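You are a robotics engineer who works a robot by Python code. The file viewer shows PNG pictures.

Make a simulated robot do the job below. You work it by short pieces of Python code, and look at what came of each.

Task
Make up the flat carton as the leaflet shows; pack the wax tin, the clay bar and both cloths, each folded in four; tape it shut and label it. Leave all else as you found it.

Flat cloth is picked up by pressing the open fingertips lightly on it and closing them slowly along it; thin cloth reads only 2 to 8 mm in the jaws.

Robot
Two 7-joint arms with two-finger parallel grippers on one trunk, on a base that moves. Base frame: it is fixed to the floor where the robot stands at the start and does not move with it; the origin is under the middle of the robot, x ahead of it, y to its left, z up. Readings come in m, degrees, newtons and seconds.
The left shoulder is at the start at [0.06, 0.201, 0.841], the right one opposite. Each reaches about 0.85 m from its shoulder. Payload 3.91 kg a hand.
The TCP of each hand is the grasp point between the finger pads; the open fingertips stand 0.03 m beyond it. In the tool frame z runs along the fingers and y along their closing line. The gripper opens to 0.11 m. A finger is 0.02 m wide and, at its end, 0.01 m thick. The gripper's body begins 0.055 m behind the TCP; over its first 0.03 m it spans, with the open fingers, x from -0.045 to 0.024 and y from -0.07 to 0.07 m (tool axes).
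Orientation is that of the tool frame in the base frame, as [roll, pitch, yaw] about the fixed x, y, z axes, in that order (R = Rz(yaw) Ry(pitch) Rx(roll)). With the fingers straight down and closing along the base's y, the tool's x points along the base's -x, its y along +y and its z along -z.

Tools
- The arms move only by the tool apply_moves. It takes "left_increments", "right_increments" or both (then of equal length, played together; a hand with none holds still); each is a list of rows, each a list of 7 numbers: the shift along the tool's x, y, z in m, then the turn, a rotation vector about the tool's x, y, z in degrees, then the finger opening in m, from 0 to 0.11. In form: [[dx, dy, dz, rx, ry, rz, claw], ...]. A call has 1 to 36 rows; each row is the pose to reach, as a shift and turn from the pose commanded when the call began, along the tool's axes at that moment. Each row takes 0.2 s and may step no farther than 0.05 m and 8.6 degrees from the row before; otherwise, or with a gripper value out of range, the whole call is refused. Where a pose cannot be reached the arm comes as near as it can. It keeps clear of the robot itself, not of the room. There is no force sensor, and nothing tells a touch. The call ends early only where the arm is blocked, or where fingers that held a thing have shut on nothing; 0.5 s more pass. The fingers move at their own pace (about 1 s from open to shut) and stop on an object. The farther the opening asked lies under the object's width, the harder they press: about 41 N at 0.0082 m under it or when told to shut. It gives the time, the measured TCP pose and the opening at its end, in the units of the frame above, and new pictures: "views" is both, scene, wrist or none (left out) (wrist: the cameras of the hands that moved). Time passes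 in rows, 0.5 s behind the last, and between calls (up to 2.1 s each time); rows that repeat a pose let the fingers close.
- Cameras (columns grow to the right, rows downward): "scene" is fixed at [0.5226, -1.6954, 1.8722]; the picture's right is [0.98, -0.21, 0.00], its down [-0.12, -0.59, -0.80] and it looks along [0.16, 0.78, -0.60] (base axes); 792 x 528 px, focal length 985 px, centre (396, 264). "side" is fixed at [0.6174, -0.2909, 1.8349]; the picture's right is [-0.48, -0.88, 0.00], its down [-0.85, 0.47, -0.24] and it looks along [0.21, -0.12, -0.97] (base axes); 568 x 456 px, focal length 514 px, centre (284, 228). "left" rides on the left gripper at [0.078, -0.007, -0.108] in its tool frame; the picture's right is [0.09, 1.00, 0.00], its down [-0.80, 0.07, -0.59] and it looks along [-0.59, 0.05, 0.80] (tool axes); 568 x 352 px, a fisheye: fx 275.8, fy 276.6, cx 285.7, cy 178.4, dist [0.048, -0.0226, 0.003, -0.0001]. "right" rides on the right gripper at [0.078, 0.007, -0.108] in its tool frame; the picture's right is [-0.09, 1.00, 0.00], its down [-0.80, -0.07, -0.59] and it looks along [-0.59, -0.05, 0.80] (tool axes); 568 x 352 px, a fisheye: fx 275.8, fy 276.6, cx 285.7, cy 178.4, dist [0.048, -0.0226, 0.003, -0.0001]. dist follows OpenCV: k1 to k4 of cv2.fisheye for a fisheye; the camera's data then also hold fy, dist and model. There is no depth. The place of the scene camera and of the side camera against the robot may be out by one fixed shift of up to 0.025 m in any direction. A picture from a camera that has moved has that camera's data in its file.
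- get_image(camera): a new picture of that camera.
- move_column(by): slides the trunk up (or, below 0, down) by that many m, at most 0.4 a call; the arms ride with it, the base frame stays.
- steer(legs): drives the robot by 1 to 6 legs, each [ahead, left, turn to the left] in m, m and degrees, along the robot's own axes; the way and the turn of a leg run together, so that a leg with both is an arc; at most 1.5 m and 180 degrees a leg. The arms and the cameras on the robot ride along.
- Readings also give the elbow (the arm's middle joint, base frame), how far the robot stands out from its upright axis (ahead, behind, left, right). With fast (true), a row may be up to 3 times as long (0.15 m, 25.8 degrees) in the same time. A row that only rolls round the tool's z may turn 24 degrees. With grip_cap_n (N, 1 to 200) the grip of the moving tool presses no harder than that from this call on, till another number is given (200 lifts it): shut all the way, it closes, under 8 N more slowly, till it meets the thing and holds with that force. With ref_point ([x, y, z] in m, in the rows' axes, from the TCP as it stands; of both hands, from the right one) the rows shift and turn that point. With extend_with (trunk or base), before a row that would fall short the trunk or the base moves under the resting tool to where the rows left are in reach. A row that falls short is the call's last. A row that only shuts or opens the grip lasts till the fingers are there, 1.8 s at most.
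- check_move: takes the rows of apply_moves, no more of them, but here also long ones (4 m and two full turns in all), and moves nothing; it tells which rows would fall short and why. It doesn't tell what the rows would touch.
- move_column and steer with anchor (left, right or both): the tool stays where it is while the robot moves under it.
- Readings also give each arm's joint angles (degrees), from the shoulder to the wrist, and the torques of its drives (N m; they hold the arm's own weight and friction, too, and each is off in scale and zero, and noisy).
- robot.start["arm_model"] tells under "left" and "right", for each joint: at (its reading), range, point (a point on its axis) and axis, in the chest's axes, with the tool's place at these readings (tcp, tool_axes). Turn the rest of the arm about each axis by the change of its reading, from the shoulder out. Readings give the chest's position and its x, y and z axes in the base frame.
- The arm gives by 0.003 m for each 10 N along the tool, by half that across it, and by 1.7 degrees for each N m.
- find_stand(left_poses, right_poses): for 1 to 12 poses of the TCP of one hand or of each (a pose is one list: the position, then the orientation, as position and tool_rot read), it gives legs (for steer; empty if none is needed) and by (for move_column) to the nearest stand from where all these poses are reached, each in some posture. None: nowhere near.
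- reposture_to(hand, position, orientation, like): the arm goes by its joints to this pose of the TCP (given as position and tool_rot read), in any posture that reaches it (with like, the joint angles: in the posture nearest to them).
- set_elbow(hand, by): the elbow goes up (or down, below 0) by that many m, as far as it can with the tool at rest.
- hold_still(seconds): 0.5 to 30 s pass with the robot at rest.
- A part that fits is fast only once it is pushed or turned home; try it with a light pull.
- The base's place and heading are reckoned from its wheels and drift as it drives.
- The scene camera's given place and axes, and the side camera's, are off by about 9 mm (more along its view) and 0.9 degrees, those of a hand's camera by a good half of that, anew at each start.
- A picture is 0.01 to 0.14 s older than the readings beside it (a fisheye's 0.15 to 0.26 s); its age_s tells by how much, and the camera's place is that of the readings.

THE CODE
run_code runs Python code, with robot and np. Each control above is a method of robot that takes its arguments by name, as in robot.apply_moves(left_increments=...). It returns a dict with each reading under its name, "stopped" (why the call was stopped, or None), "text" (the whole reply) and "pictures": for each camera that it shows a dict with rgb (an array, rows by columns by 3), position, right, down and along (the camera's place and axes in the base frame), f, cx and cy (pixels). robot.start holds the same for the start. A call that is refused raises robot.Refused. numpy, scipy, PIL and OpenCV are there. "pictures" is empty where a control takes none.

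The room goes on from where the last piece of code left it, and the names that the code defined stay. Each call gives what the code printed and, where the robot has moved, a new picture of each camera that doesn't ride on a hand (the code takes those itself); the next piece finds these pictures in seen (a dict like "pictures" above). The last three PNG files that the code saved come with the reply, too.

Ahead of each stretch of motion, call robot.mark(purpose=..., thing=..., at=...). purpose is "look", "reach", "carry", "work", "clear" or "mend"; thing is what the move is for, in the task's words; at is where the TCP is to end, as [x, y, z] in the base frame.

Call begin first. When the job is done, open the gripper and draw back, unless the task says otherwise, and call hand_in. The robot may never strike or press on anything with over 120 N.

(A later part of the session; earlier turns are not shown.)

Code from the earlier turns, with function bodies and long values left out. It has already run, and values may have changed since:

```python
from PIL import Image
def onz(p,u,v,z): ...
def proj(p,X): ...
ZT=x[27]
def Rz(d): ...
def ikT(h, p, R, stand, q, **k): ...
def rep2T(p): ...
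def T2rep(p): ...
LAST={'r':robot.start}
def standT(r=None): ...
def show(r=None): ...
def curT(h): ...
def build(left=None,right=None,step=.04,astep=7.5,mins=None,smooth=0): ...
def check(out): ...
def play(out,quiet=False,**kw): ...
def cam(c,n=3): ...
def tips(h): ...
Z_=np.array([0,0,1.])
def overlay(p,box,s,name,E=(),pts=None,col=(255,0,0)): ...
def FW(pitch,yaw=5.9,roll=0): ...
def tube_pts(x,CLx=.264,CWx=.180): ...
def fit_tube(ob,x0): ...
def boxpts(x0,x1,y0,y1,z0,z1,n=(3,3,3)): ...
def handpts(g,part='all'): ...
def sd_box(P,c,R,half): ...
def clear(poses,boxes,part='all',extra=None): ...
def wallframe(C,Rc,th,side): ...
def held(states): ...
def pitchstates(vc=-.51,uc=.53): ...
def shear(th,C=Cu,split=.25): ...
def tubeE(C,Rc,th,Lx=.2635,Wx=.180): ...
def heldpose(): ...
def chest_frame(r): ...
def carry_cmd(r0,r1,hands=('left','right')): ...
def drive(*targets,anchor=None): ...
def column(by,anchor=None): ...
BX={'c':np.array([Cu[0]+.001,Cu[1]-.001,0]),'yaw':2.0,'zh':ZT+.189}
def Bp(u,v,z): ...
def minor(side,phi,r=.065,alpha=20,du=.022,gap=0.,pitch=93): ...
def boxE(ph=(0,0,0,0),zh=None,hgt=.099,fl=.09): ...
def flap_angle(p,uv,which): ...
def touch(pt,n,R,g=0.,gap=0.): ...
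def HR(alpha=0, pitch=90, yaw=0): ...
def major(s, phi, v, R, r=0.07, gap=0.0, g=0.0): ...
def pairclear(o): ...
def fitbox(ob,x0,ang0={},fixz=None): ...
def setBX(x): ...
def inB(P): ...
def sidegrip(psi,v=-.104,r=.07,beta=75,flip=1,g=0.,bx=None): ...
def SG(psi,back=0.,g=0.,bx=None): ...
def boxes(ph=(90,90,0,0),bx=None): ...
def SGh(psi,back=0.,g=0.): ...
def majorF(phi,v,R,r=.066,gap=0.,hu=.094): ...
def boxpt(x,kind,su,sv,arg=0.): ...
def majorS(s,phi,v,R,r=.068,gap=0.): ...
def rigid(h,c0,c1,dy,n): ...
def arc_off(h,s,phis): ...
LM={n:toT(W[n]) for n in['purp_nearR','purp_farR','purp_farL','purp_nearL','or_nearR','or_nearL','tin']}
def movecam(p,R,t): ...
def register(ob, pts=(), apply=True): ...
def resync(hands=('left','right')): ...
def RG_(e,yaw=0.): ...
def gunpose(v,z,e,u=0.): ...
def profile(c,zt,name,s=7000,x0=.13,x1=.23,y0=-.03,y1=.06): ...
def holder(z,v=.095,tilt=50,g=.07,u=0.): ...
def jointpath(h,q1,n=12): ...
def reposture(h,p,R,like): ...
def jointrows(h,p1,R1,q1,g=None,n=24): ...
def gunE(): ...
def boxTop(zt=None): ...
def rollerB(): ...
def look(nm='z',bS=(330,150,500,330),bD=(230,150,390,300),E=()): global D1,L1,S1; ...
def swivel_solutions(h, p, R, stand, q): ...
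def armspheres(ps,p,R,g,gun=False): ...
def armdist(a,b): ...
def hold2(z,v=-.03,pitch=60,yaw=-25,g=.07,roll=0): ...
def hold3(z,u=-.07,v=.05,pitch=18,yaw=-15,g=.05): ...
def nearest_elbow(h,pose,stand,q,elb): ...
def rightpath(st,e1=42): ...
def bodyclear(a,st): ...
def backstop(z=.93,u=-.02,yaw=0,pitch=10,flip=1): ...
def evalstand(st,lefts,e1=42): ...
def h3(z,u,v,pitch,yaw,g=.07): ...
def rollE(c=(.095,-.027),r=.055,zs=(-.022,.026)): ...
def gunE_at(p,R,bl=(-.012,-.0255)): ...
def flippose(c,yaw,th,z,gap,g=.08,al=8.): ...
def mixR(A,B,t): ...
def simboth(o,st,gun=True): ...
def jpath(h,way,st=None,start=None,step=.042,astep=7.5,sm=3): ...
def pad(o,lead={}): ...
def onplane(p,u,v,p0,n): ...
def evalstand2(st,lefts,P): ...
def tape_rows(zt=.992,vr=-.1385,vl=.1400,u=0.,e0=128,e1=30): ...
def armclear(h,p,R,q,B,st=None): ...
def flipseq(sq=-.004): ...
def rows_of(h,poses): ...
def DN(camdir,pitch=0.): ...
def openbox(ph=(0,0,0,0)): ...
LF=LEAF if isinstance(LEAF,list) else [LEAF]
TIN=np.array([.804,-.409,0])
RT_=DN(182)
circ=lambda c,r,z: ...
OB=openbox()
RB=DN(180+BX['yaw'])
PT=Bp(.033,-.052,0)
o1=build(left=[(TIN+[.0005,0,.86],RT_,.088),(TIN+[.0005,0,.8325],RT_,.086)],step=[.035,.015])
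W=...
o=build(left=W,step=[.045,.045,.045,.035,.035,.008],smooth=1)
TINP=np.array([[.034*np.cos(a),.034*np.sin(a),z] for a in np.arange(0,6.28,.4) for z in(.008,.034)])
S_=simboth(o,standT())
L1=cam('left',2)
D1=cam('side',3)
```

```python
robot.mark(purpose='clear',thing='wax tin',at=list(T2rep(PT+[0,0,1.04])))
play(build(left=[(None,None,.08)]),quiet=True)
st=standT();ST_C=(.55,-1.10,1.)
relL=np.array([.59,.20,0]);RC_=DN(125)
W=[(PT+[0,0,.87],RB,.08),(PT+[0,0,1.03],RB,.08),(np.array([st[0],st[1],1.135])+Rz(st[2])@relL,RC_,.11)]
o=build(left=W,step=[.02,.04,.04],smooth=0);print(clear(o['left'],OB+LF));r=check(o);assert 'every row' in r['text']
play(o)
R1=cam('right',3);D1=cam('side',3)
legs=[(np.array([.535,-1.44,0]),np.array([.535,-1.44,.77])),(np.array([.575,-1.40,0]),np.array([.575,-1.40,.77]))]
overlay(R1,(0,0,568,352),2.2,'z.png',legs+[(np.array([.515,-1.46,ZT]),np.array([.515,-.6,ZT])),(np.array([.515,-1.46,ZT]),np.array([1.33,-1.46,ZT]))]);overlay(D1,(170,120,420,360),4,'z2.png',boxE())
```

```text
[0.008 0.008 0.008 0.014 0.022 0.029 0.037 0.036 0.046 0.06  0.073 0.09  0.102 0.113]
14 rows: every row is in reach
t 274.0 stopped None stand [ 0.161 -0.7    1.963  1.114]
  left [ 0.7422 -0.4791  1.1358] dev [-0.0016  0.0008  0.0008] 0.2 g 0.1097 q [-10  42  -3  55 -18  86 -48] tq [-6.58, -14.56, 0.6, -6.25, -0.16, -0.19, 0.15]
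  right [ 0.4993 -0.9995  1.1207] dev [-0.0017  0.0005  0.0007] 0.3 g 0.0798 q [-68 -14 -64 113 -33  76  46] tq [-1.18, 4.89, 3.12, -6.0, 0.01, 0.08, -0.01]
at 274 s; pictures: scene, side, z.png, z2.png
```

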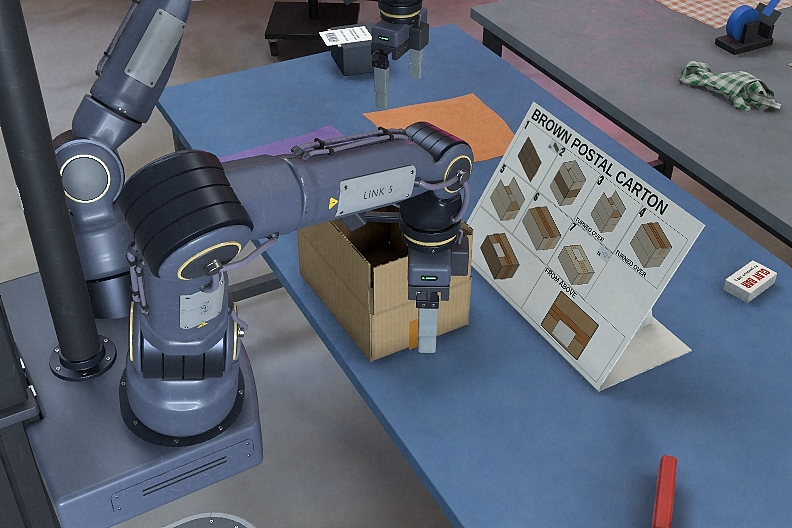

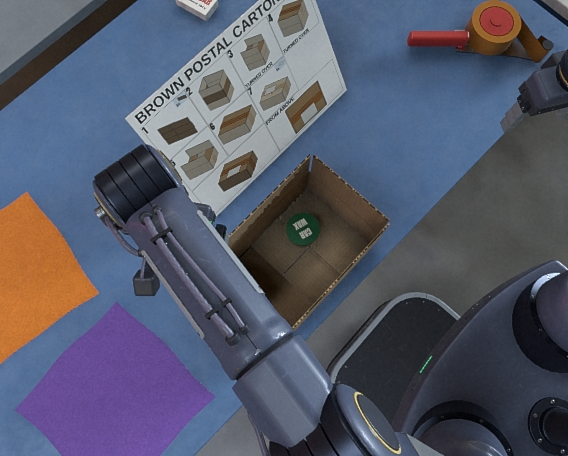

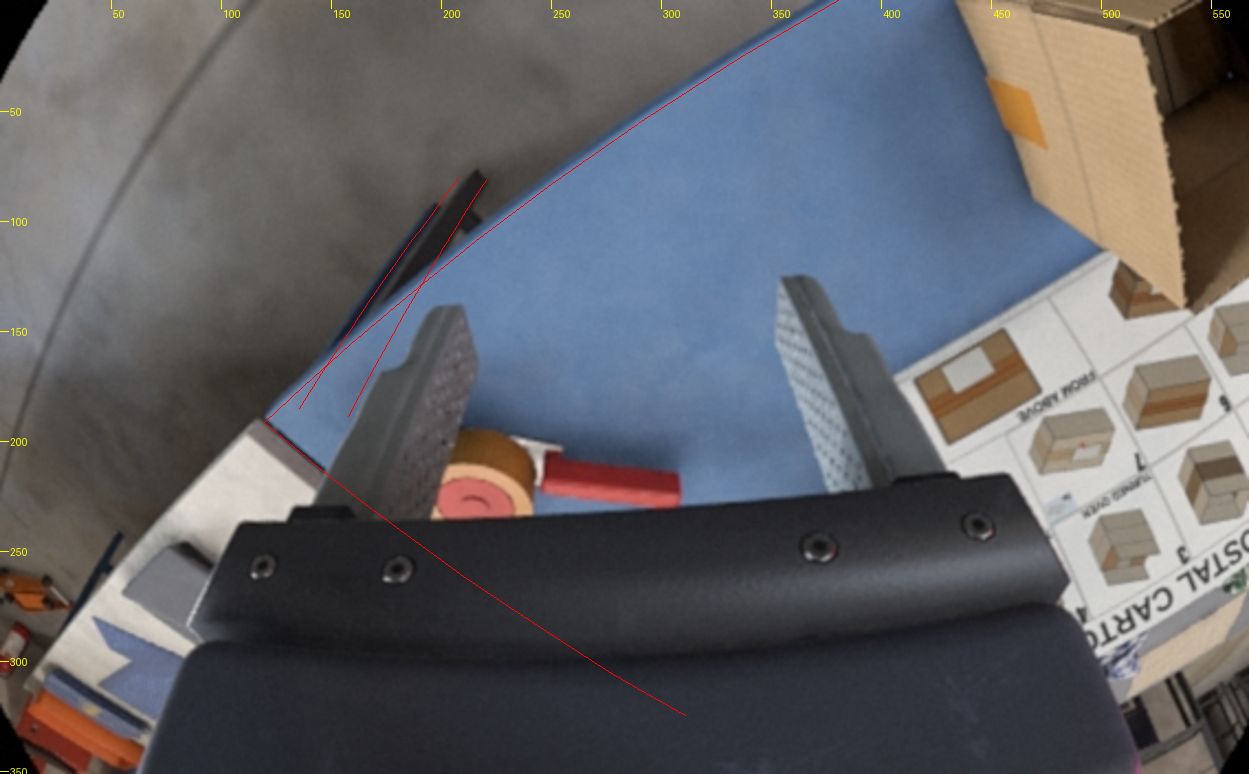

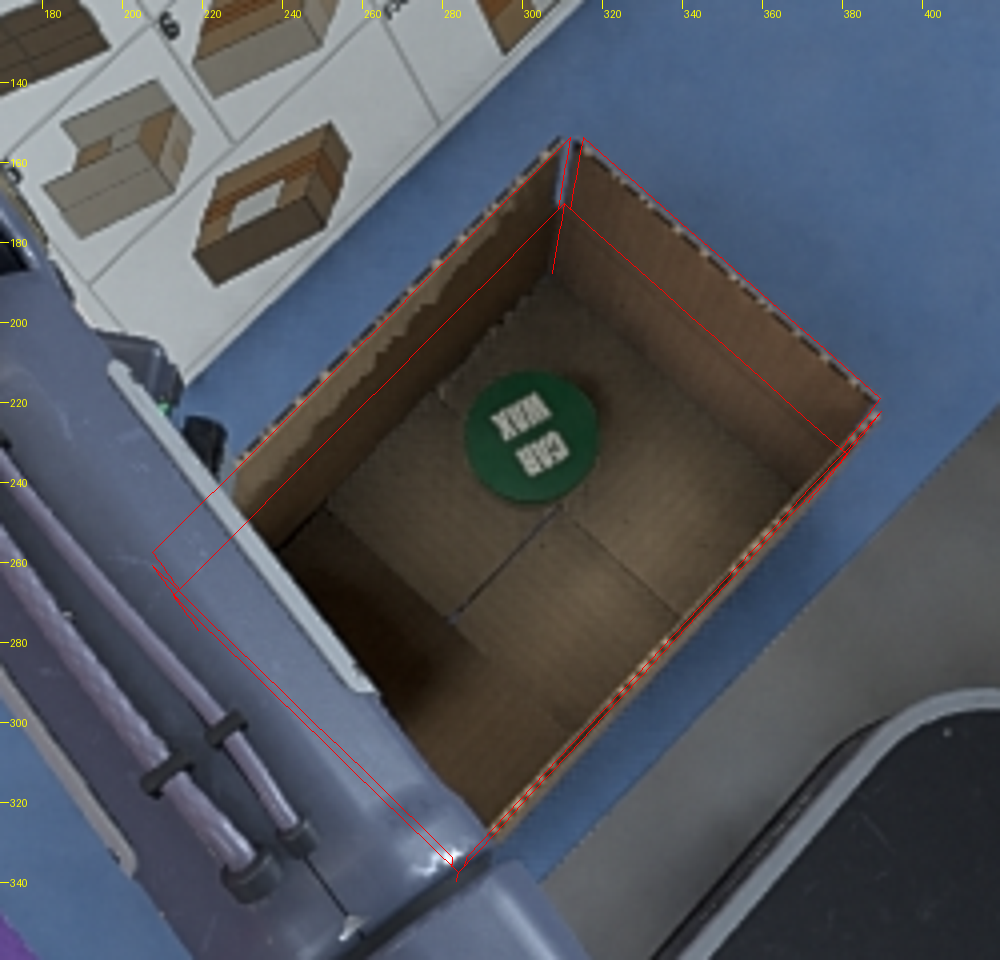

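```python
print('leg',onz(R1,216,77,0),onz(R1,220,81,0),onz(R1,212,81,0))
st=standT();c0=np.array([st[0],st[1],0])
for z in(.2,.25,.3,.35):
    print(z,[((onz(D1,u,v,z)-c0)@Rz(st[2]))[:2].round(3).tolist() for u,v in[(350,338),(372,313),(440,301),(455,314),(330,400),(345,425)]])
print('shelf',[((onz(D1,u,v,.965)-c0)@Rz(st[2]))[:2].round(3).tolist() for u,v in[(383,450),(400,405),(450,327),(500,287),(555,261)]])
BAR=np.array([1.228,-.888,0])
overlay(cam('scene',4),(700,245,792,320),10,'z.png',[],pts=[BAR+[0,0,.821]]+[BAR+Rz(13)@[a,b,0]+Z_*.821 for a in(-.0425,.0425) for b in(-.025,.025)])
for s_ in[(.55,-1.09,1,1.114),(.52,-1.07,-8,1.114),(.5,-1.08,0,1.114)]:
    for z in(1.135,1.0,.833):
        q,e_,ps=ikT('left',BAR+Z_*z-np.array([.07*(z>1.1),0,0]),DN(103),s_,np.array([-10,42,-3,55,-18,86,-48.]),null=3.)
        print(s_,z,q.round(0),round(e_,4),round(armclear('left',BAR+Z_*z-np.array([.07*(z>1.1),0,0]),DN(103),q,LF,s_),3))
```

```text
leg [ 0.5455 -1.4024  0.    ] [ 0.5718 -1.4004  0.    ] [ 0.5482 -1.43    0.    ]
0.2 [[0.252, 0.034], [0.252, -0.071], [0.119, -0.248], [0.059, -0.248], [0.175, 0.214], [0.095, 0.236]]
0.25 [[0.256, 0.04], [0.256, -0.062], [0.127, -0.233], [0.068, -0.234], [0.181, 0.214], [0.103, 0.236]]
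0.3 [[0.259, 0.046], [0.26, -0.053], [0.135, -0.219], [0.078, -0.219], [0.187, 0.215], [0.112, 0.236]]
0.35 [[0.263, 0.052], [0.263, -0.044], [0.142, -0.204], [0.087, -0.204], [0.193, 0.215], [0.12, 0.235]]
shelf [[0.156, 0.22], [0.18, 0.15], [0.198, -0.002], [0.177, -0.113], [0.135, -0.214]]
(0.55, -1.09, 1, 1.114) 1.135 [ -9.  47.   0.  47. -20.  90. -68.] 0.0 0.222
(0.55, -1.09, 1, 1.114) 1.0 [ -4.  69.   0.  29. -20.  84. -72.] 0.0 0.11
(0.55, -1.09, 1, 1.114) 0.833 [  1.  83.  -0.  30. -22.  68. -71.] 0.0 0.015
(0.52, -1.07, -8, 1.114) 1.135 [ -2.  44.  -2.  47. -19.  89. -68.] 0.0 0.222
(0.52, -1.07, -8, 1.114) 1.0 [  3.  66.  -2.  30. -19.  84. -71.] 0.0 0.112
(0.52, -1.07, -8, 1.114) 0.833 [  9.  79.  -2.  31. -20.  68. -71.] 0.0 0.017
(0.5, -1.08, 0, 1.114) 1.135 [ -8.  62.  -0.  20. -20. 101. -72.] 0.0001 0.179
(0.5, -1.08, 0, 1.114) 1.0 [ -3.  81.  -1.   4. -19.  94. -75.] 0.0215 0.059
(0.5, -1.08, 0, 1.114) 0.833 [  1.  95.  -0.   4. -20.  79. -75.] 0.0201 -0.045
at 274 s; pictures: z.png
```

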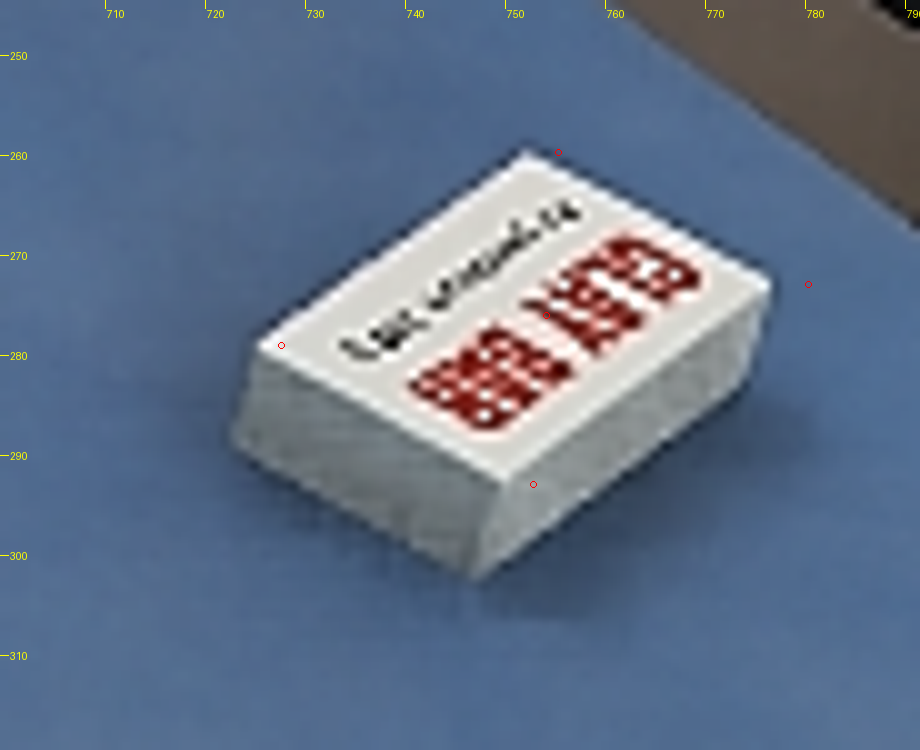

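```python
S1=cam('scene',2);st=standT()
for uv in[(40,415),(30,440),(60,527)]:
    X=onplane(S1,*uv,np.array([0,st[1]-.075,0]),np.array([0,1.,0]));print(uv,X.round(3),'rel u',round(X[0]-st[0],3))
overlay(S1,(0,280,300,528),3.5,'z.png',[])
ST_C=(.54,-1.075,-12.,1.139)
for z in(1.0,.833):
    for q,ps in swivel_solutions('left',BAR+Z_*z,DN(103),ST_C,np.array([9,79,-2,31,-20,68,-71.]))[::3]: print(z,q.round(0),ps[3].round(2),round(armclear('left',BAR+Z_*z,DN(103),q,LF,ST_C),3))
print(LF)
```

```text
(40, 415) [ 0.059 -0.775  0.938] rel u -0.102
(30, 440) [ 0.038 -0.775  0.901] rel u -0.123
(60, 527) [ 0.041 -0.775  0.719] rel u -0.12
1.0 [  31.   89.  115.   49. -128.  113.  -57.] [ 0.96 -0.79  1.08] -0.044
1.0 [  -8.   95. -131.   49.  106.  104. -102.] [ 0.95 -1.01  1.13] 0.016
1.0 [ 33.  77.  84.  49. -96. 100. -52.] [ 0.95 -0.76  1.15] 0.024
1.0 [ -14.   85. -104.   49.   79.   92. -102.] [ 0.95 -1.02  1.19] 0.079
1.0 [ 29.  66.  56.  49. -70.  88. -53.] [ 0.94 -0.76  1.22] 0.09
1.0 [ 23.  61.  37.  49. -53.  81. -57.] [ 0.94 -0.78  1.26] 0.123
1.0 [-13.  70. -68.  49.  43.  78. -94.] [ 0.94 -0.98  1.27] 0.138
1.0 [ 12.  57.   8.  49. -27.  74. -66.] [ 0.93 -0.83  1.29] 0.152
1.0 [ -6.  61. -40.  49.  16.  72. -84.] [ 0.93 -0.92  1.3 ] 0.156
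1.0 [  1.  58. -21.  49.  -2.  71. -76.] [ 0.93 -0.88  1.31] 0.159
0.833 [  33.  109.  125.   46. -148.  101.  -64.] [ 0.93 -0.82  0.98] -0.068
0.833 [  37.   98.   97.   46. -121.   93.  -56.] [ 0.94 -0.78  1.02] -0.06
0.833 [  -5.  106. -117.   46.  104.   85. -101.] [ 0.94 -1.01  1.06] -0.028
0.833 [ 36.  87.  70.  47. -94.  81. -53.] [ 0.95 -0.76  1.09] -0.036
0.833 [  -8.   95.  -89.   46.   77.   73. -101.] [ 0.95 -1.01  1.13] 0.002
0.833 [ 30.  78.  42.  47. -67.  69. -55.] [ 0.96 -0.78  1.15] 0.017
0.833 [ -5.  85. -62.  47.  49.  63. -95.] [ 0.96 -0.98  1.18] 0.038
0.833 [ -3.  82. -54.  47.  39.  61. -92.] [ 0.97 -0.96  1.19] 0.047
0.833 [ 14.  73.  -3.  46. -20.  57. -69.] [ 0.97 -0.85  1.21] 0.06
0.833 [  4.  75. -28.  47.   9.  56. -81.] [ 0.97 -0.91  1.21] 0.062
[(array([ 0.894 , -0.7618,  0.931 ]), array([[ 0.0611,  0.5065, -0.8601],
       [-0.9981,  0.0301, -0.0532],
       [-0.0011,  0.8617,  0.5074]]), array([0.2113, 0.1505, 0.003 ]))]
at 274 s; pictures: z.png
```

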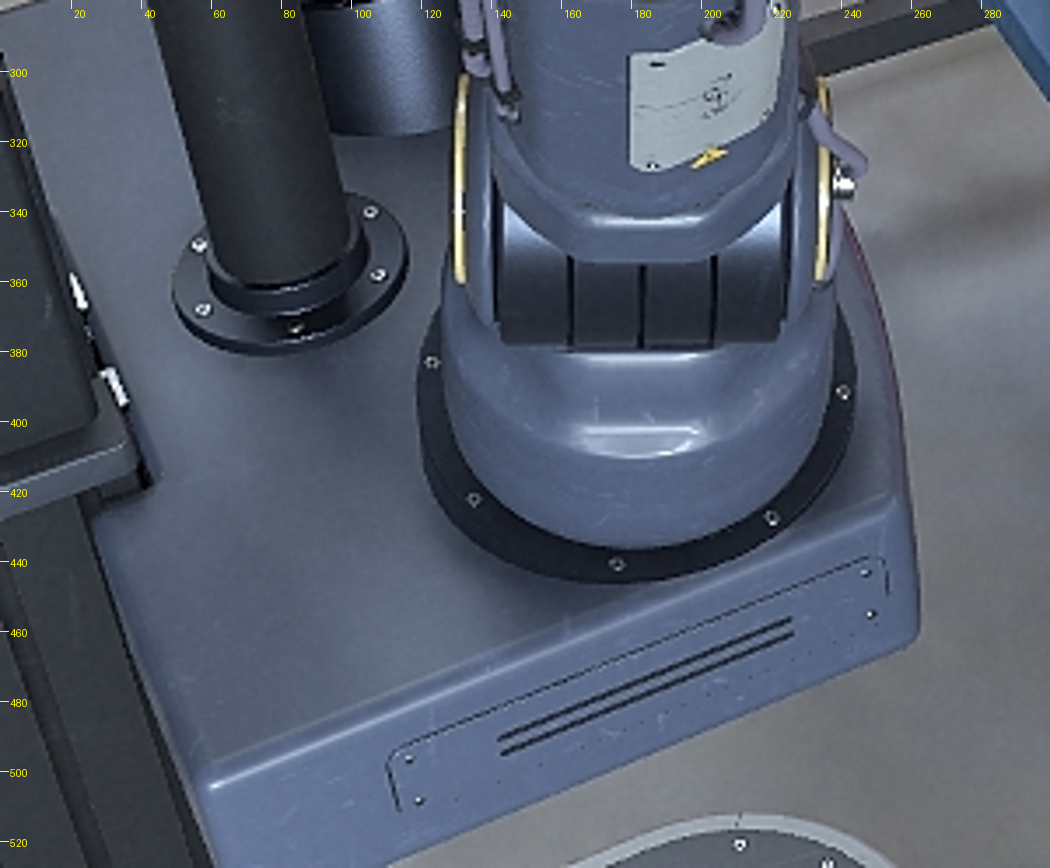

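```python
robot.mark(purpose='reach',thing='clay bar',at=list(T2rep(BAR+Z_*.833)))
column(min(.025,LAST['r']['trunk travel left (down, up)'][1]-.002))
drive((.2,-1.08,-6),ST_C[:3]);resync()
S1=cam('scene',3);D1=cam('side',3);L1=cam('left',3)
barE=lambda c,yaw,z=.821:[(c+Rz(yaw)@[a,b,0]+Z_*z,c+Rz(yaw)@[a2,b2,0]+Z_*z) for (a,b),(a2,b2) in zip([(.0425,.025),(.0425,-.025),(-.0425,-.025),(-.0425,.025)],[(.0425,-.025),(-.0425,-.025),(-.0425,.025),(.0425,.025)])]
BAR=np.array([1.2235,-.886,0])
overlay(L1,(0,0,568,352),2.2,'z.png',barE(BAR,13)+[(np.array([1.333,-1.46,ZT]),np.array([1.333,0,ZT])),(np.array([.515,-1.46,ZT]),np.array([1.33,-1.46,ZT]))])
print(proj(S1,tips('left')).round(1),proj(D1,tips('left')).round(1))
```

```text
t 275.0 stopped None stand [ 0.161 -0.7    1.963  1.14 ]
  left [ 0.7427 -0.4794  1.1602] dev [-0.0011  0.0005 -0.0004] 0.2 g 0.1097 q [-10  42  -4  55 -17  86 -48] tq [-6.63, -14.9, 1.23, -6.82, -0.08, 0.0, 0.14]
  right [ 0.4994 -0.9997  1.1459] dev [-0.0016  0.0004  0.0003] 0.3 g 0.0798 q [-67 -13 -64 113 -33  76  45] tq [-0.7, 4.47, 3.47, -6.26, -0.09, 0.1, -0.02]
t 279.5 stopped None stand [  0.532  -1.062 -12.037   1.14 ]
  left [ 1.1512 -0.994   1.1603] dev [-0.0001 -0.0025 -0.0002] 0.3 g 0.1097 q [-10  42  -4  55 -17  86 -48] tq [-6.1, -14.86, 1.07, -6.32, -0.1, -0.1, 0.12]
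  right [ 0.7871 -1.4376  1.1455] dev [-0.0015 -0.0013  0.    ] 0.4 g 0.0798 q [-67 -13 -64 113 -33  76  45] tq [-0.7, 4.04, 3.36, -5.91, -0.08, 0.17, 0.02]
[[807.5 180.8]
 [793.8 175.7]
 [804.9 183.4]
 [791.2 178.2]
 [838.1 150.9]
 [824.8 146.2]
 [840.5 148.6]
 [827.2 143.9]] [[ 274.7 -128.8]
 [ 269.9 -120.3]
 [ 279.5 -127. ]
 [ 274.7 -118.5]
 [ 217.2 -149.9]
 [ 212.1 -141.6]
 [ 212.6 -151.6]
 [ 207.4 -143.4]]
at 280 s; pictures: scene, side, z.png
```

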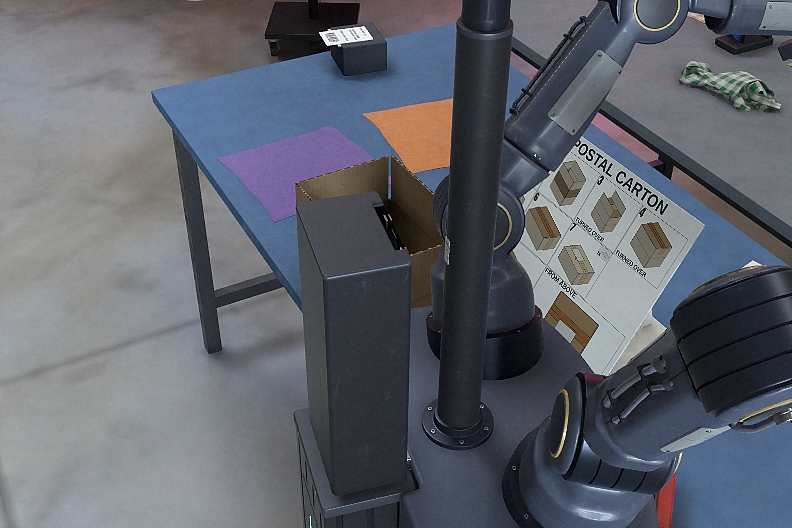

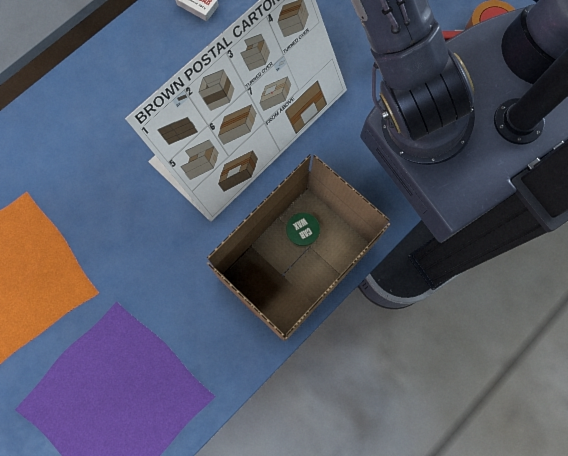

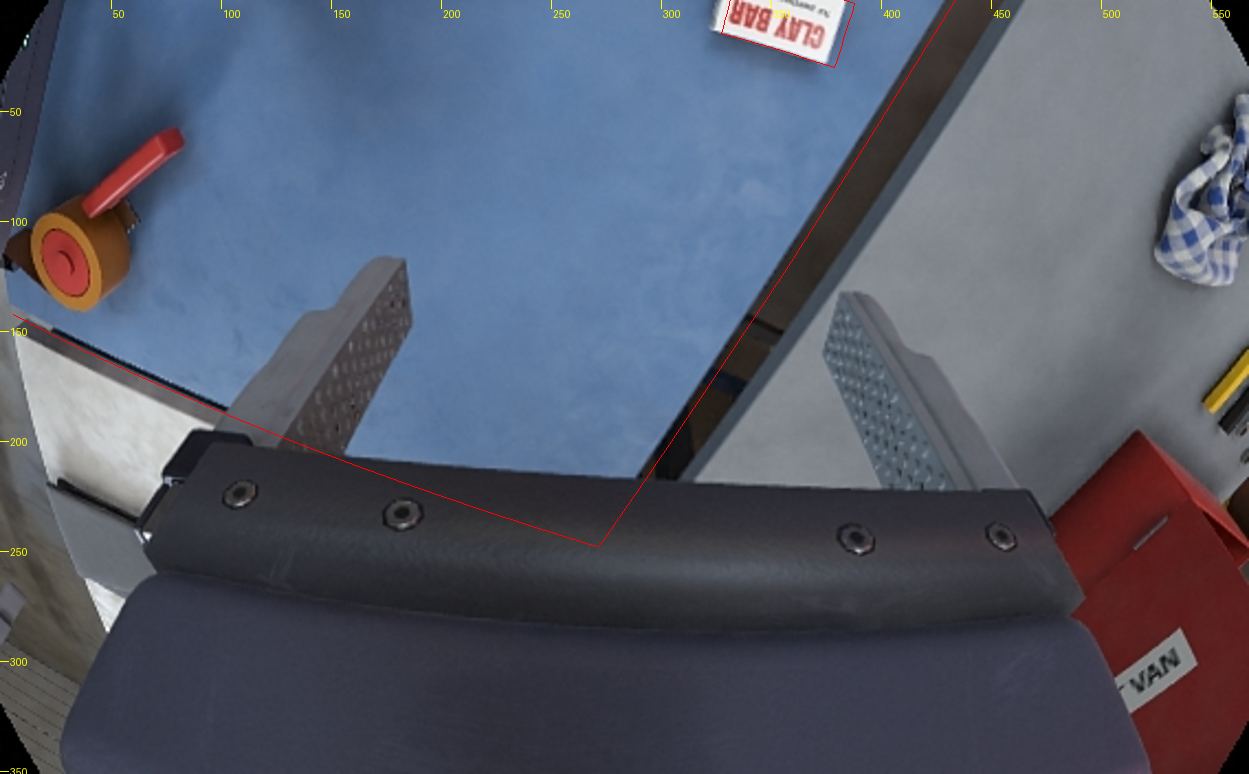

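```python
BAR=np.array([1.219,-.886,0]);RBAR=DN(103)
o=build(left=[(BAR+[-.005,-.01,1.04],RBAR,.11),(BAR+Z_*.93,RBAR,.11)],smooth=1);r=check(o);assert 'every row' in r['text']
play(o);st=standT();q=np.array(LAST['r']['left_joint angles'])
print(rep2T(np.array(LAST['r']['left_elbow'])),armclear('left',*curT('left')[:2],q,LF),armclear('left',BAR+Z_*.833,RBAR,q,LF))
L1=cam('left',4);overlay(L1,(180,20,400,170),5,'z.png',barE(BAR,13))
```

```text
8 rows: every row is in reach
t 281.6 stopped None stand [  0.532  -1.062 -12.037   1.14 ]
  left [ 1.2181 -0.8848  0.9302] dev [-0.0009  0.0012  0.0002] 0.2 g 0.1097 q [  9  62  -3  52 -19  64 -68] tq [-6.86, -17.97, 0.57, -5.65, -0.19, -0.17, 0.08]
  right [ 0.7867 -1.4372  1.1459] dev [-0.0011  0.0009  0.0012] 0.0 g 0.0798 q [-67 -13 -64 113 -33  76  45] tq [-0.8, 4.31, 3.35, -5.73, -0.09, 0.09, 0.04]
[ 0.9395 -0.8403  1.274 ] 0.11518140422096768 0.05834079892092132
at 282 s; pictures: scene, side, z.png
```

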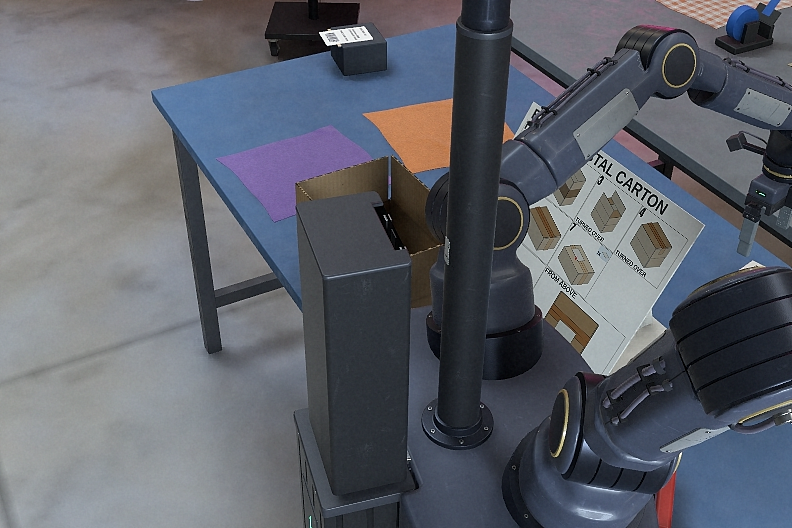

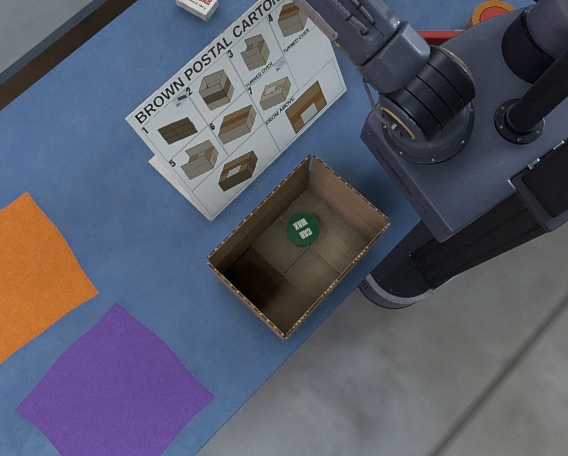

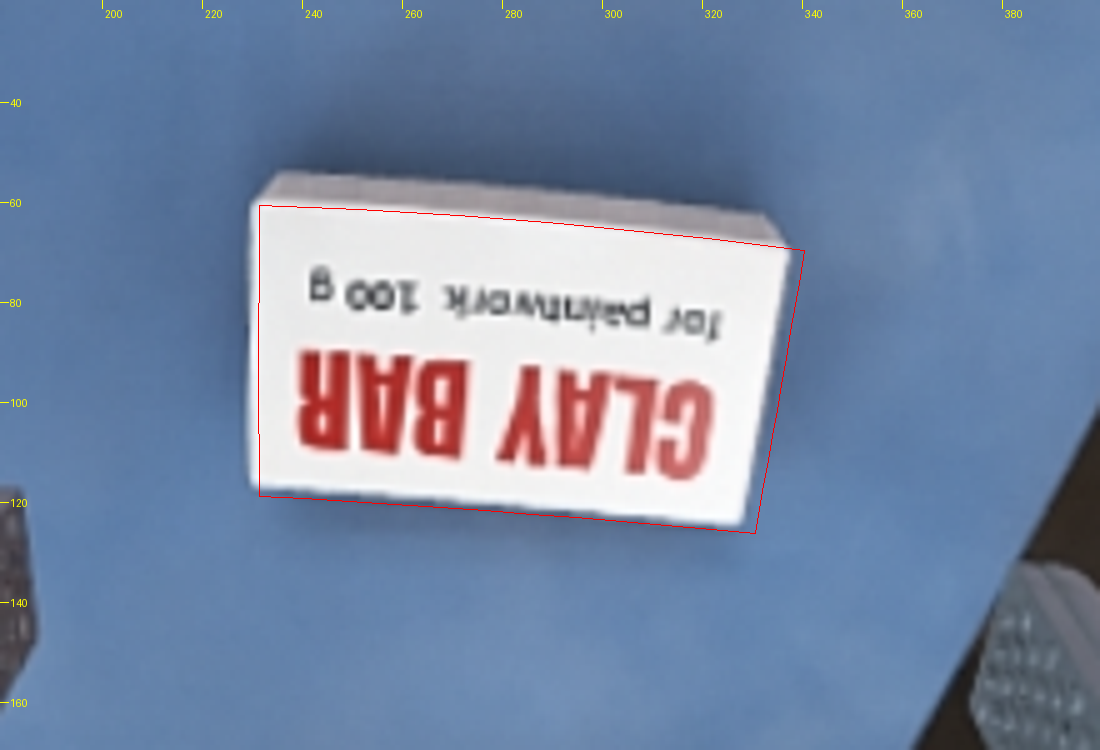

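```python
BAR=np.array([1.2175,-.8862,0])
robot.mark(purpose='reach',thing='clay bar',at=list(T2rep(BAR+Z_*.8325)))
play(build(left=[(BAR+Z_*.86,RBAR,.106),(BAR+Z_*.8325,RBAR,.103)],step=[.035,.014]),quiet=True)
play(build(left=[(None,None,0.)]),grip_cap_n=15)
st=standT();ST_B=(.17,-.60,1.5)
PBAR=Bp(-.034,-.052,0);rel=(PBAR-[ST_B[0],ST_B[1],0])@Rz(ST_B[2]);RPB=DN(BX['yaw'])
pc=np.array([st[0],st[1],1.15])+Rz(st[2])@(rel+[0,.03,0]);Rcar=Rz(st[2]-ST_B[2])@RPB
W=[(BAR+Z_*.88,RBAR,0),(BAR+[-.02,-.02,1.05],DN(92),0),(np.array([1.12,-1.0,1.15]),DN(55),0),(pc,Rcar,0)]
o=build(left=W,step=[.025,.045,.045,.045],smooth=1);S_=simboth(pad({'left':o['left'],'right':[curT('right')]}),st,False);print(clear(o['left'],LF));check(o)
```

```text
t 285.2 stopped None stand [  0.532  -1.062 -12.037   1.14 ]
  left [ 1.2166 -0.885   0.8335] dev [-0.0009  0.0012  0.001 ] 0.2 g 0.0848 q [ 12  72  -4  49 -19  56 -68] tq [-7.05, -18.33, 0.83, -5.81, -0.07, 0.04, 0.06]
  right [ 0.7866 -1.4372  1.1458] dev [-0.0012  0.0009  0.0011] 0.0 g 0.0798 q [-67 -13 -64 113 -33  76  45] tq [-0.96, 4.65, 3.25, -5.96, -0.02, 0.08, 0.01]
left err 0.0000 mar 34 [[12.0, 70.0, -4.0, 49.0, -19.0, 58.0, -68.0], [4.0, 50.0, -0.0, 56.0, -21.0, 74.0, -76.0], [-6.0, 38.0, 8.0, 66.0, -25.0, 81.0, -96.0], [-15.0, 37.0, 19.0, 78.0, -29.0, 79.0, -111.0]] [ -22.   42.   29.   79.  -33.   81. -122.]
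right err 0.0000 mar 39 [[-64.0, -10.0, -64.0, 113.0, -30.0, 74.0, 42.0], [-51.0, -7.0, -54.0, 113.0, -27.0, 72.0, 38.0], [-43.0, -6.0, -47.0, 113.0, -26.0, 71.0, 37.0], [-38.0, -5.0, -42.0, 113.0, -25.0, 71.0, 36.0]] [-34.  -5. -39. 113. -24.  71.  36.]
arms [0.273, 0.273, 0.273, 0.273, 0.273, 0.273, 0.273, 0.273, 0.273, 0.273, 0.273, 0.273, 0.273, 0.273, 0.273, 0.263, 0.226, 0.191, 0.157, 0.125]
[0.188 0.174 0.161 0.155 0.15  0.147 0.142 0.138 0.14  0.143 0.137 0.13  0.127 0.13  0.139 0.152 0.169 0.188 0.204 0.221]
20 rows: every row is in reach
at 285 s; pictures: scene, side
```

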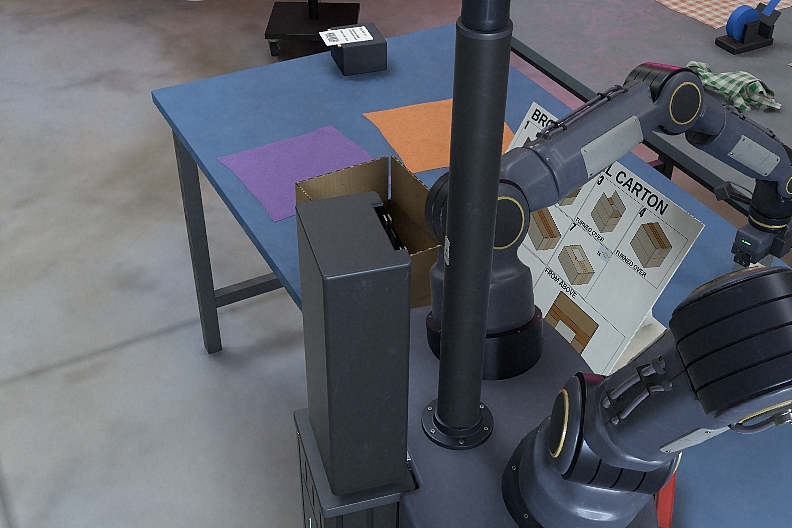

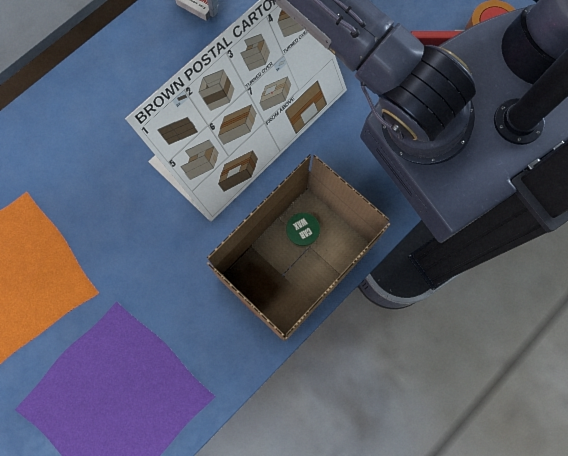

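```python
robot.mark(purpose='carry',thing='clay bar',at=list(T2rep(PBAR+Z_*.839)))
play(o)
drive((.22,-1.06,-7),ST_B);resync()
S1=cam('scene',3);D1=cam('side',3);L1=cam('left',3);R1=cam('right',2)
overlay(L1,(0,0,568,352),2.2,'z.png',boxE()+circ(PT,.034,.832))
overlay(D1,(250,60,520,300),3.6,'z2.png',[],pts=np.vstack([tips('left'),tips('right')]))
overlay(S1,(300,80,480,360),4,'z3.png',[],pts=np.vstack([tips('left'),tips('right')]))
```

```text
t 290.4 stopped None stand [  0.532  -1.062 -12.037   1.14 ]
  left [ 0.9422 -1.2023  1.1506] dev [-0.0013  0.0016  0.0006] 0.1 g 0.0845 q [ -24   41   26   80  -31   80 -123] tq [-4.8, -12.93, 2.9, -6.19, -0.05, -0.18, 0.1]
  right [ 0.7863 -1.4381  1.1456] dev [-0.0015  0.      0.0009] 0.0 g 0.0798 q [-67 -13 -64 113 -33  76  45] tq [-0.98, 4.38, 3.0, -6.0, -0.02, 0.05, 0.0]
t 295.2 stopped None stand [ 0.172 -0.602 -0.037  1.14 ]
  left [ 0.6044 -0.6512  1.1502] dev [0.0009 0.0028 0.0002] 0.2 g 0.0845 q [ -24   41   26   80  -31   80 -123] tq [-4.81, -12.92, 2.71, -6.01, -0.08, -0.14, 0.09]
  right [ 0.5014 -0.9141  1.1457] dev [0.0011 0.0015 0.001 ] 0.0 g 0.0798 q [-67 -13 -64 113 -33  76  45] tq [-1.02, 4.46, 2.97, -5.71, 0.0, 0.02, -0.01]
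at 295 s; pictures: scene, side, z.png, z2.png, z3.png
```

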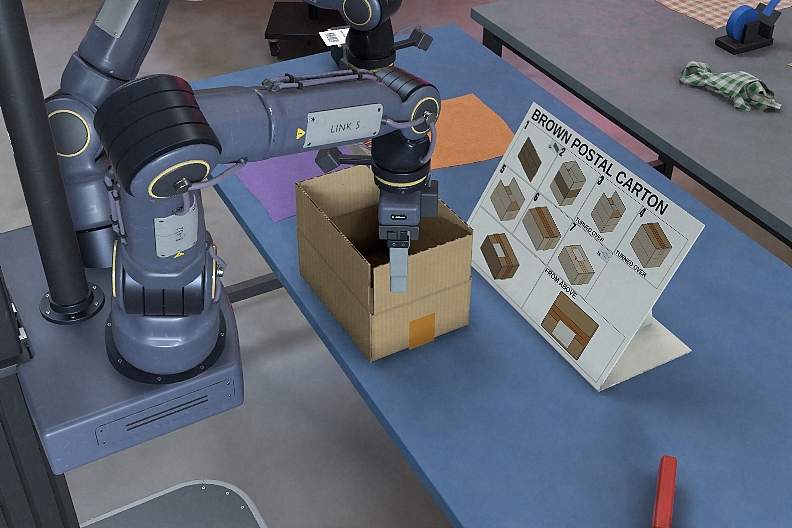

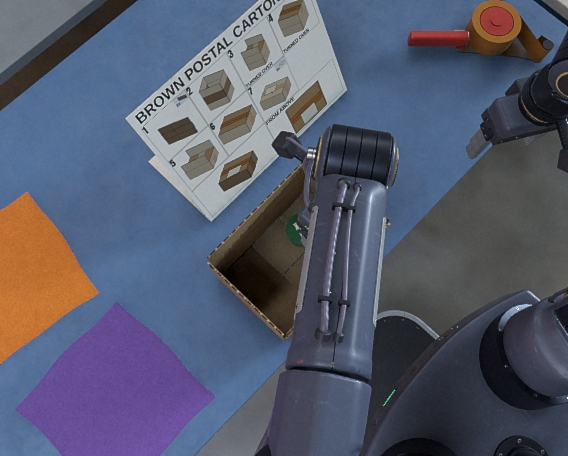

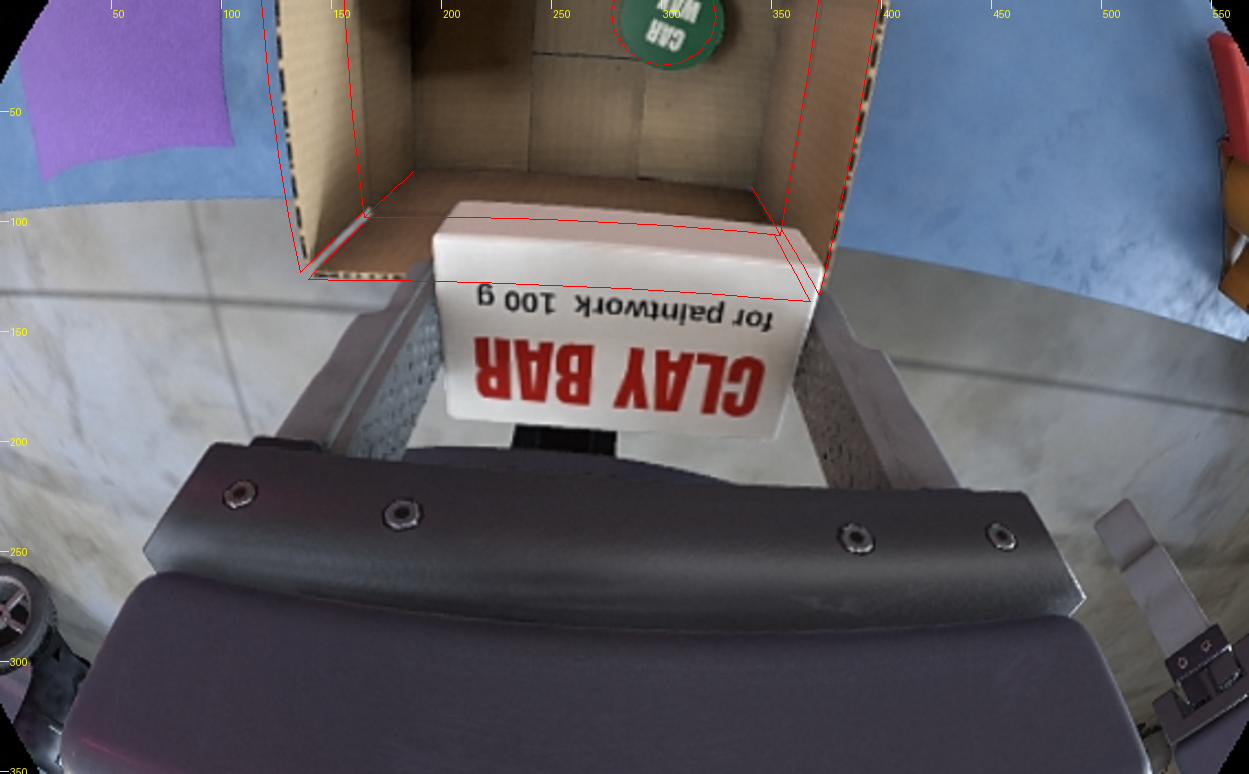

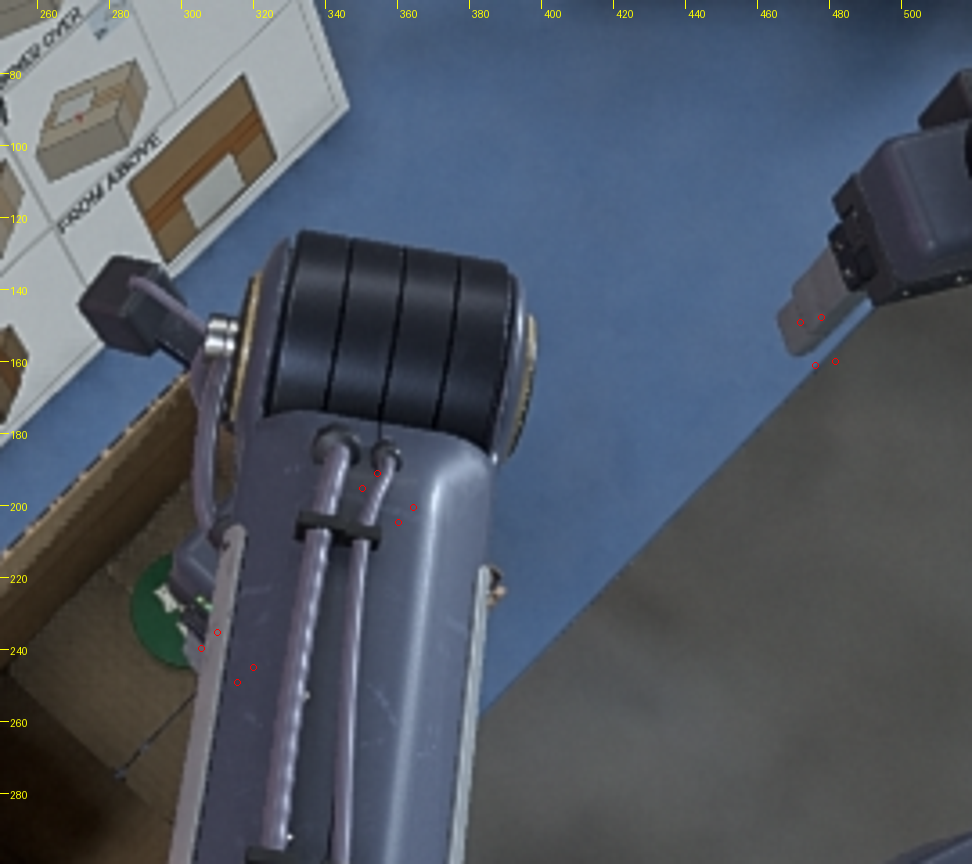

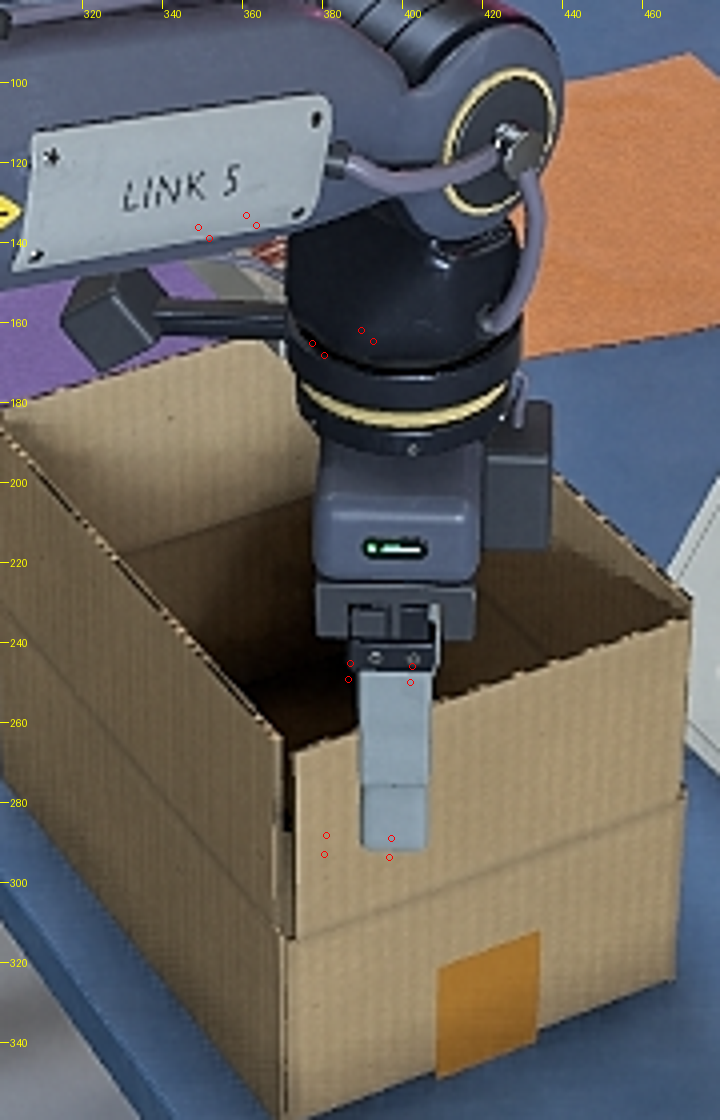

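```python
TR=tips('right');ps_=proj(S1,TR);pd_=proj(D1,TR);print(ps_.round(1),pd_.round(1))
near=lambda P,uv:int(np.argmin(np.linalg.norm(P-np.array(uv),axis=1)))
i1,i2=near(ps_,(380.3,293)),near(ps_,(396.7,293.7));j1,j2=near(pd_,(471.8,149.2)),near(pd_,(476,161))
zt=BX['zh']+.09
ob=[(L1,LM['purp_nearR'],(105.5,65.5)),(L1,LM['purp_nearL'],(18.5,81.5)),(L1,Bp(-.086,.13175,zt),(139.5,121.5)),(L1,Bp(0,.04,ZT+.004),(242,23.5)),(L1,Bp(0,-.04,ZT+.004),(291.5,26))]
register(ob,pts=[(S1,TR[i1],(390,291.5)),(S1,TR[i2],(406,292)),(D1,TR[j1],(465.5,147)),(D1,TR[j2],(470.5,158.5))])
resync();show();L1=cam('left',3)
overlay(L1,(0,0,568,200),2.2,'z.png',boxE()+circ(PT,.034,.832),pts=[LM[k] for k in LM])
```

```text
[[397.5 289.2]
 [381.2 288.4]
 [396.9 293.8]
 [380.6 293. ]
 [402.1 250.2]
 [386.6 249.5]
 [402.5 246.1]
 [387.2 245.3]] [[527.7 137.4]
 [532.  149.4]
 [533.3 136.2]
 [537.7 148.2]
 [477.6 147.8]
 [481.7 160. ]
 [471.9 149. ]
 [476.  161.2]]
drift [0.0007 0.0061] 1.767623817177512 [-3.   0.  -2.2 -0.5 -2.2 -0.1  0.7  1.   2.5  2.1 -1.6 -1.9 -1.1 -1.8  1.2 -1.8  0.3 -1.   1. ]
t 295.2 stopped None stand [ 0.173 -0.611  1.731  1.14 ]
  left [ 0.6067 -0.6471  1.1502] dev [-0.0008  0.0003  0.0008] 0.0 g 0.0845 q [ -24   41   26   80  -31   80 -123] tq [-4.81, -12.92, 2.71, -6.01, -0.08, -0.14, 0.09]
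  right [ 0.5118 -0.9131  1.1457] dev [-0.0008  0.0003  0.0008] 0.0 g 0.0798 q [-67 -13 -64 113 -33  76  45] tq [-1.02, 4.46, 2.97, -5.71, 0.0, 0.02, -0.01]
at 295 s; pictures: z.png
```

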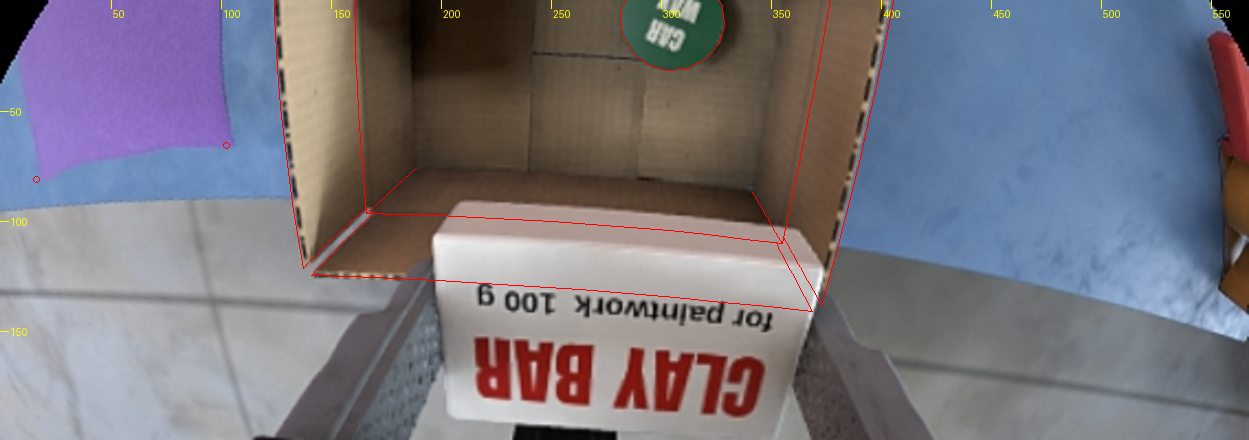

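```python
PBAR=Bp(-.0335,-.052,0);st=standT()
W=[(PBAR+Z_*1.04,RPB,0),(PBAR+Z_*.86,RPB,0),(PBAR+Z_*.8392,RPB,0)]
o=build(left=W,step=[.04,.036,.008]);print(clear([(p,R,.095) for p,R,g in o['left']],OB))
S_=simboth(o,st);print([round(float(armclear('left',p,R,s[2],OB+LF)),3) for (p,R,g),s in zip(o['left'],S_['left'])]);r=check(o);assert 'every row' in r['text']
robot.mark(purpose='carry',thing='clay bar',at=list(T2rep(W[-1][0])))
play(o)
L1=cam('left',2);Image.fromarray(L1['rgb']).resize((1136,704),Image.BICUBIC).save('z.png')
```

```text
[0.097 0.061 0.027 0.015 0.015 0.008 0.008 0.008 0.008 0.008 0.008]
left err 0.0000 mar 40 [[-23.0, 44.0, 26.0, 83.0, -33.0, 75.0, -121.0], [-22.0, 51.0, 25.0, 86.0, -38.0, 66.0, -117.0], [-21.0, 58.0, 23.0, 89.0, -44.0, 57.0, -113.0], [-20.0, 66.0, 20.0, 89.0, -50.0, 50.0, -110.0], [-19.0, 72.0, 18.0, 88.0, -53.0, 46.0, -108.0], [-19.0, 74.0, 18.0, 87.0, -55.0, 45.0, -107.0]] [ -19.   74.   18.   87.  -55.   45. -107.]
[0.272, 0.236, 0.2, 0.165, 0.131, 0.097, 0.064, 0.034, 0.028, 0.023, 0.018]
11 rows: every row is in reach
t 297.8 stopped None stand [ 0.173 -0.611  1.731  1.14 ]
  left [ 0.6028 -0.6718  0.8406] dev [-0.0016 -0.0004  0.0014] 0.2 g 0.0845 q [ -23   72   12   88  -48   42 -110] tq [-5.4, -15.03, 1.64, -3.58, -0.24, 0.08, 0.17]
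  right [ 0.5116 -0.9136  1.1457] dev [-0.001  -0.0002  0.0008] 0.1 g 0.0798 q [-67 -13 -64 113 -33  76  45] tq [-1.49, 5.21, 2.89, -6.03, 0.07, -0.04, -0.06]
at 298 s; pictures: scene, side, z.png
```

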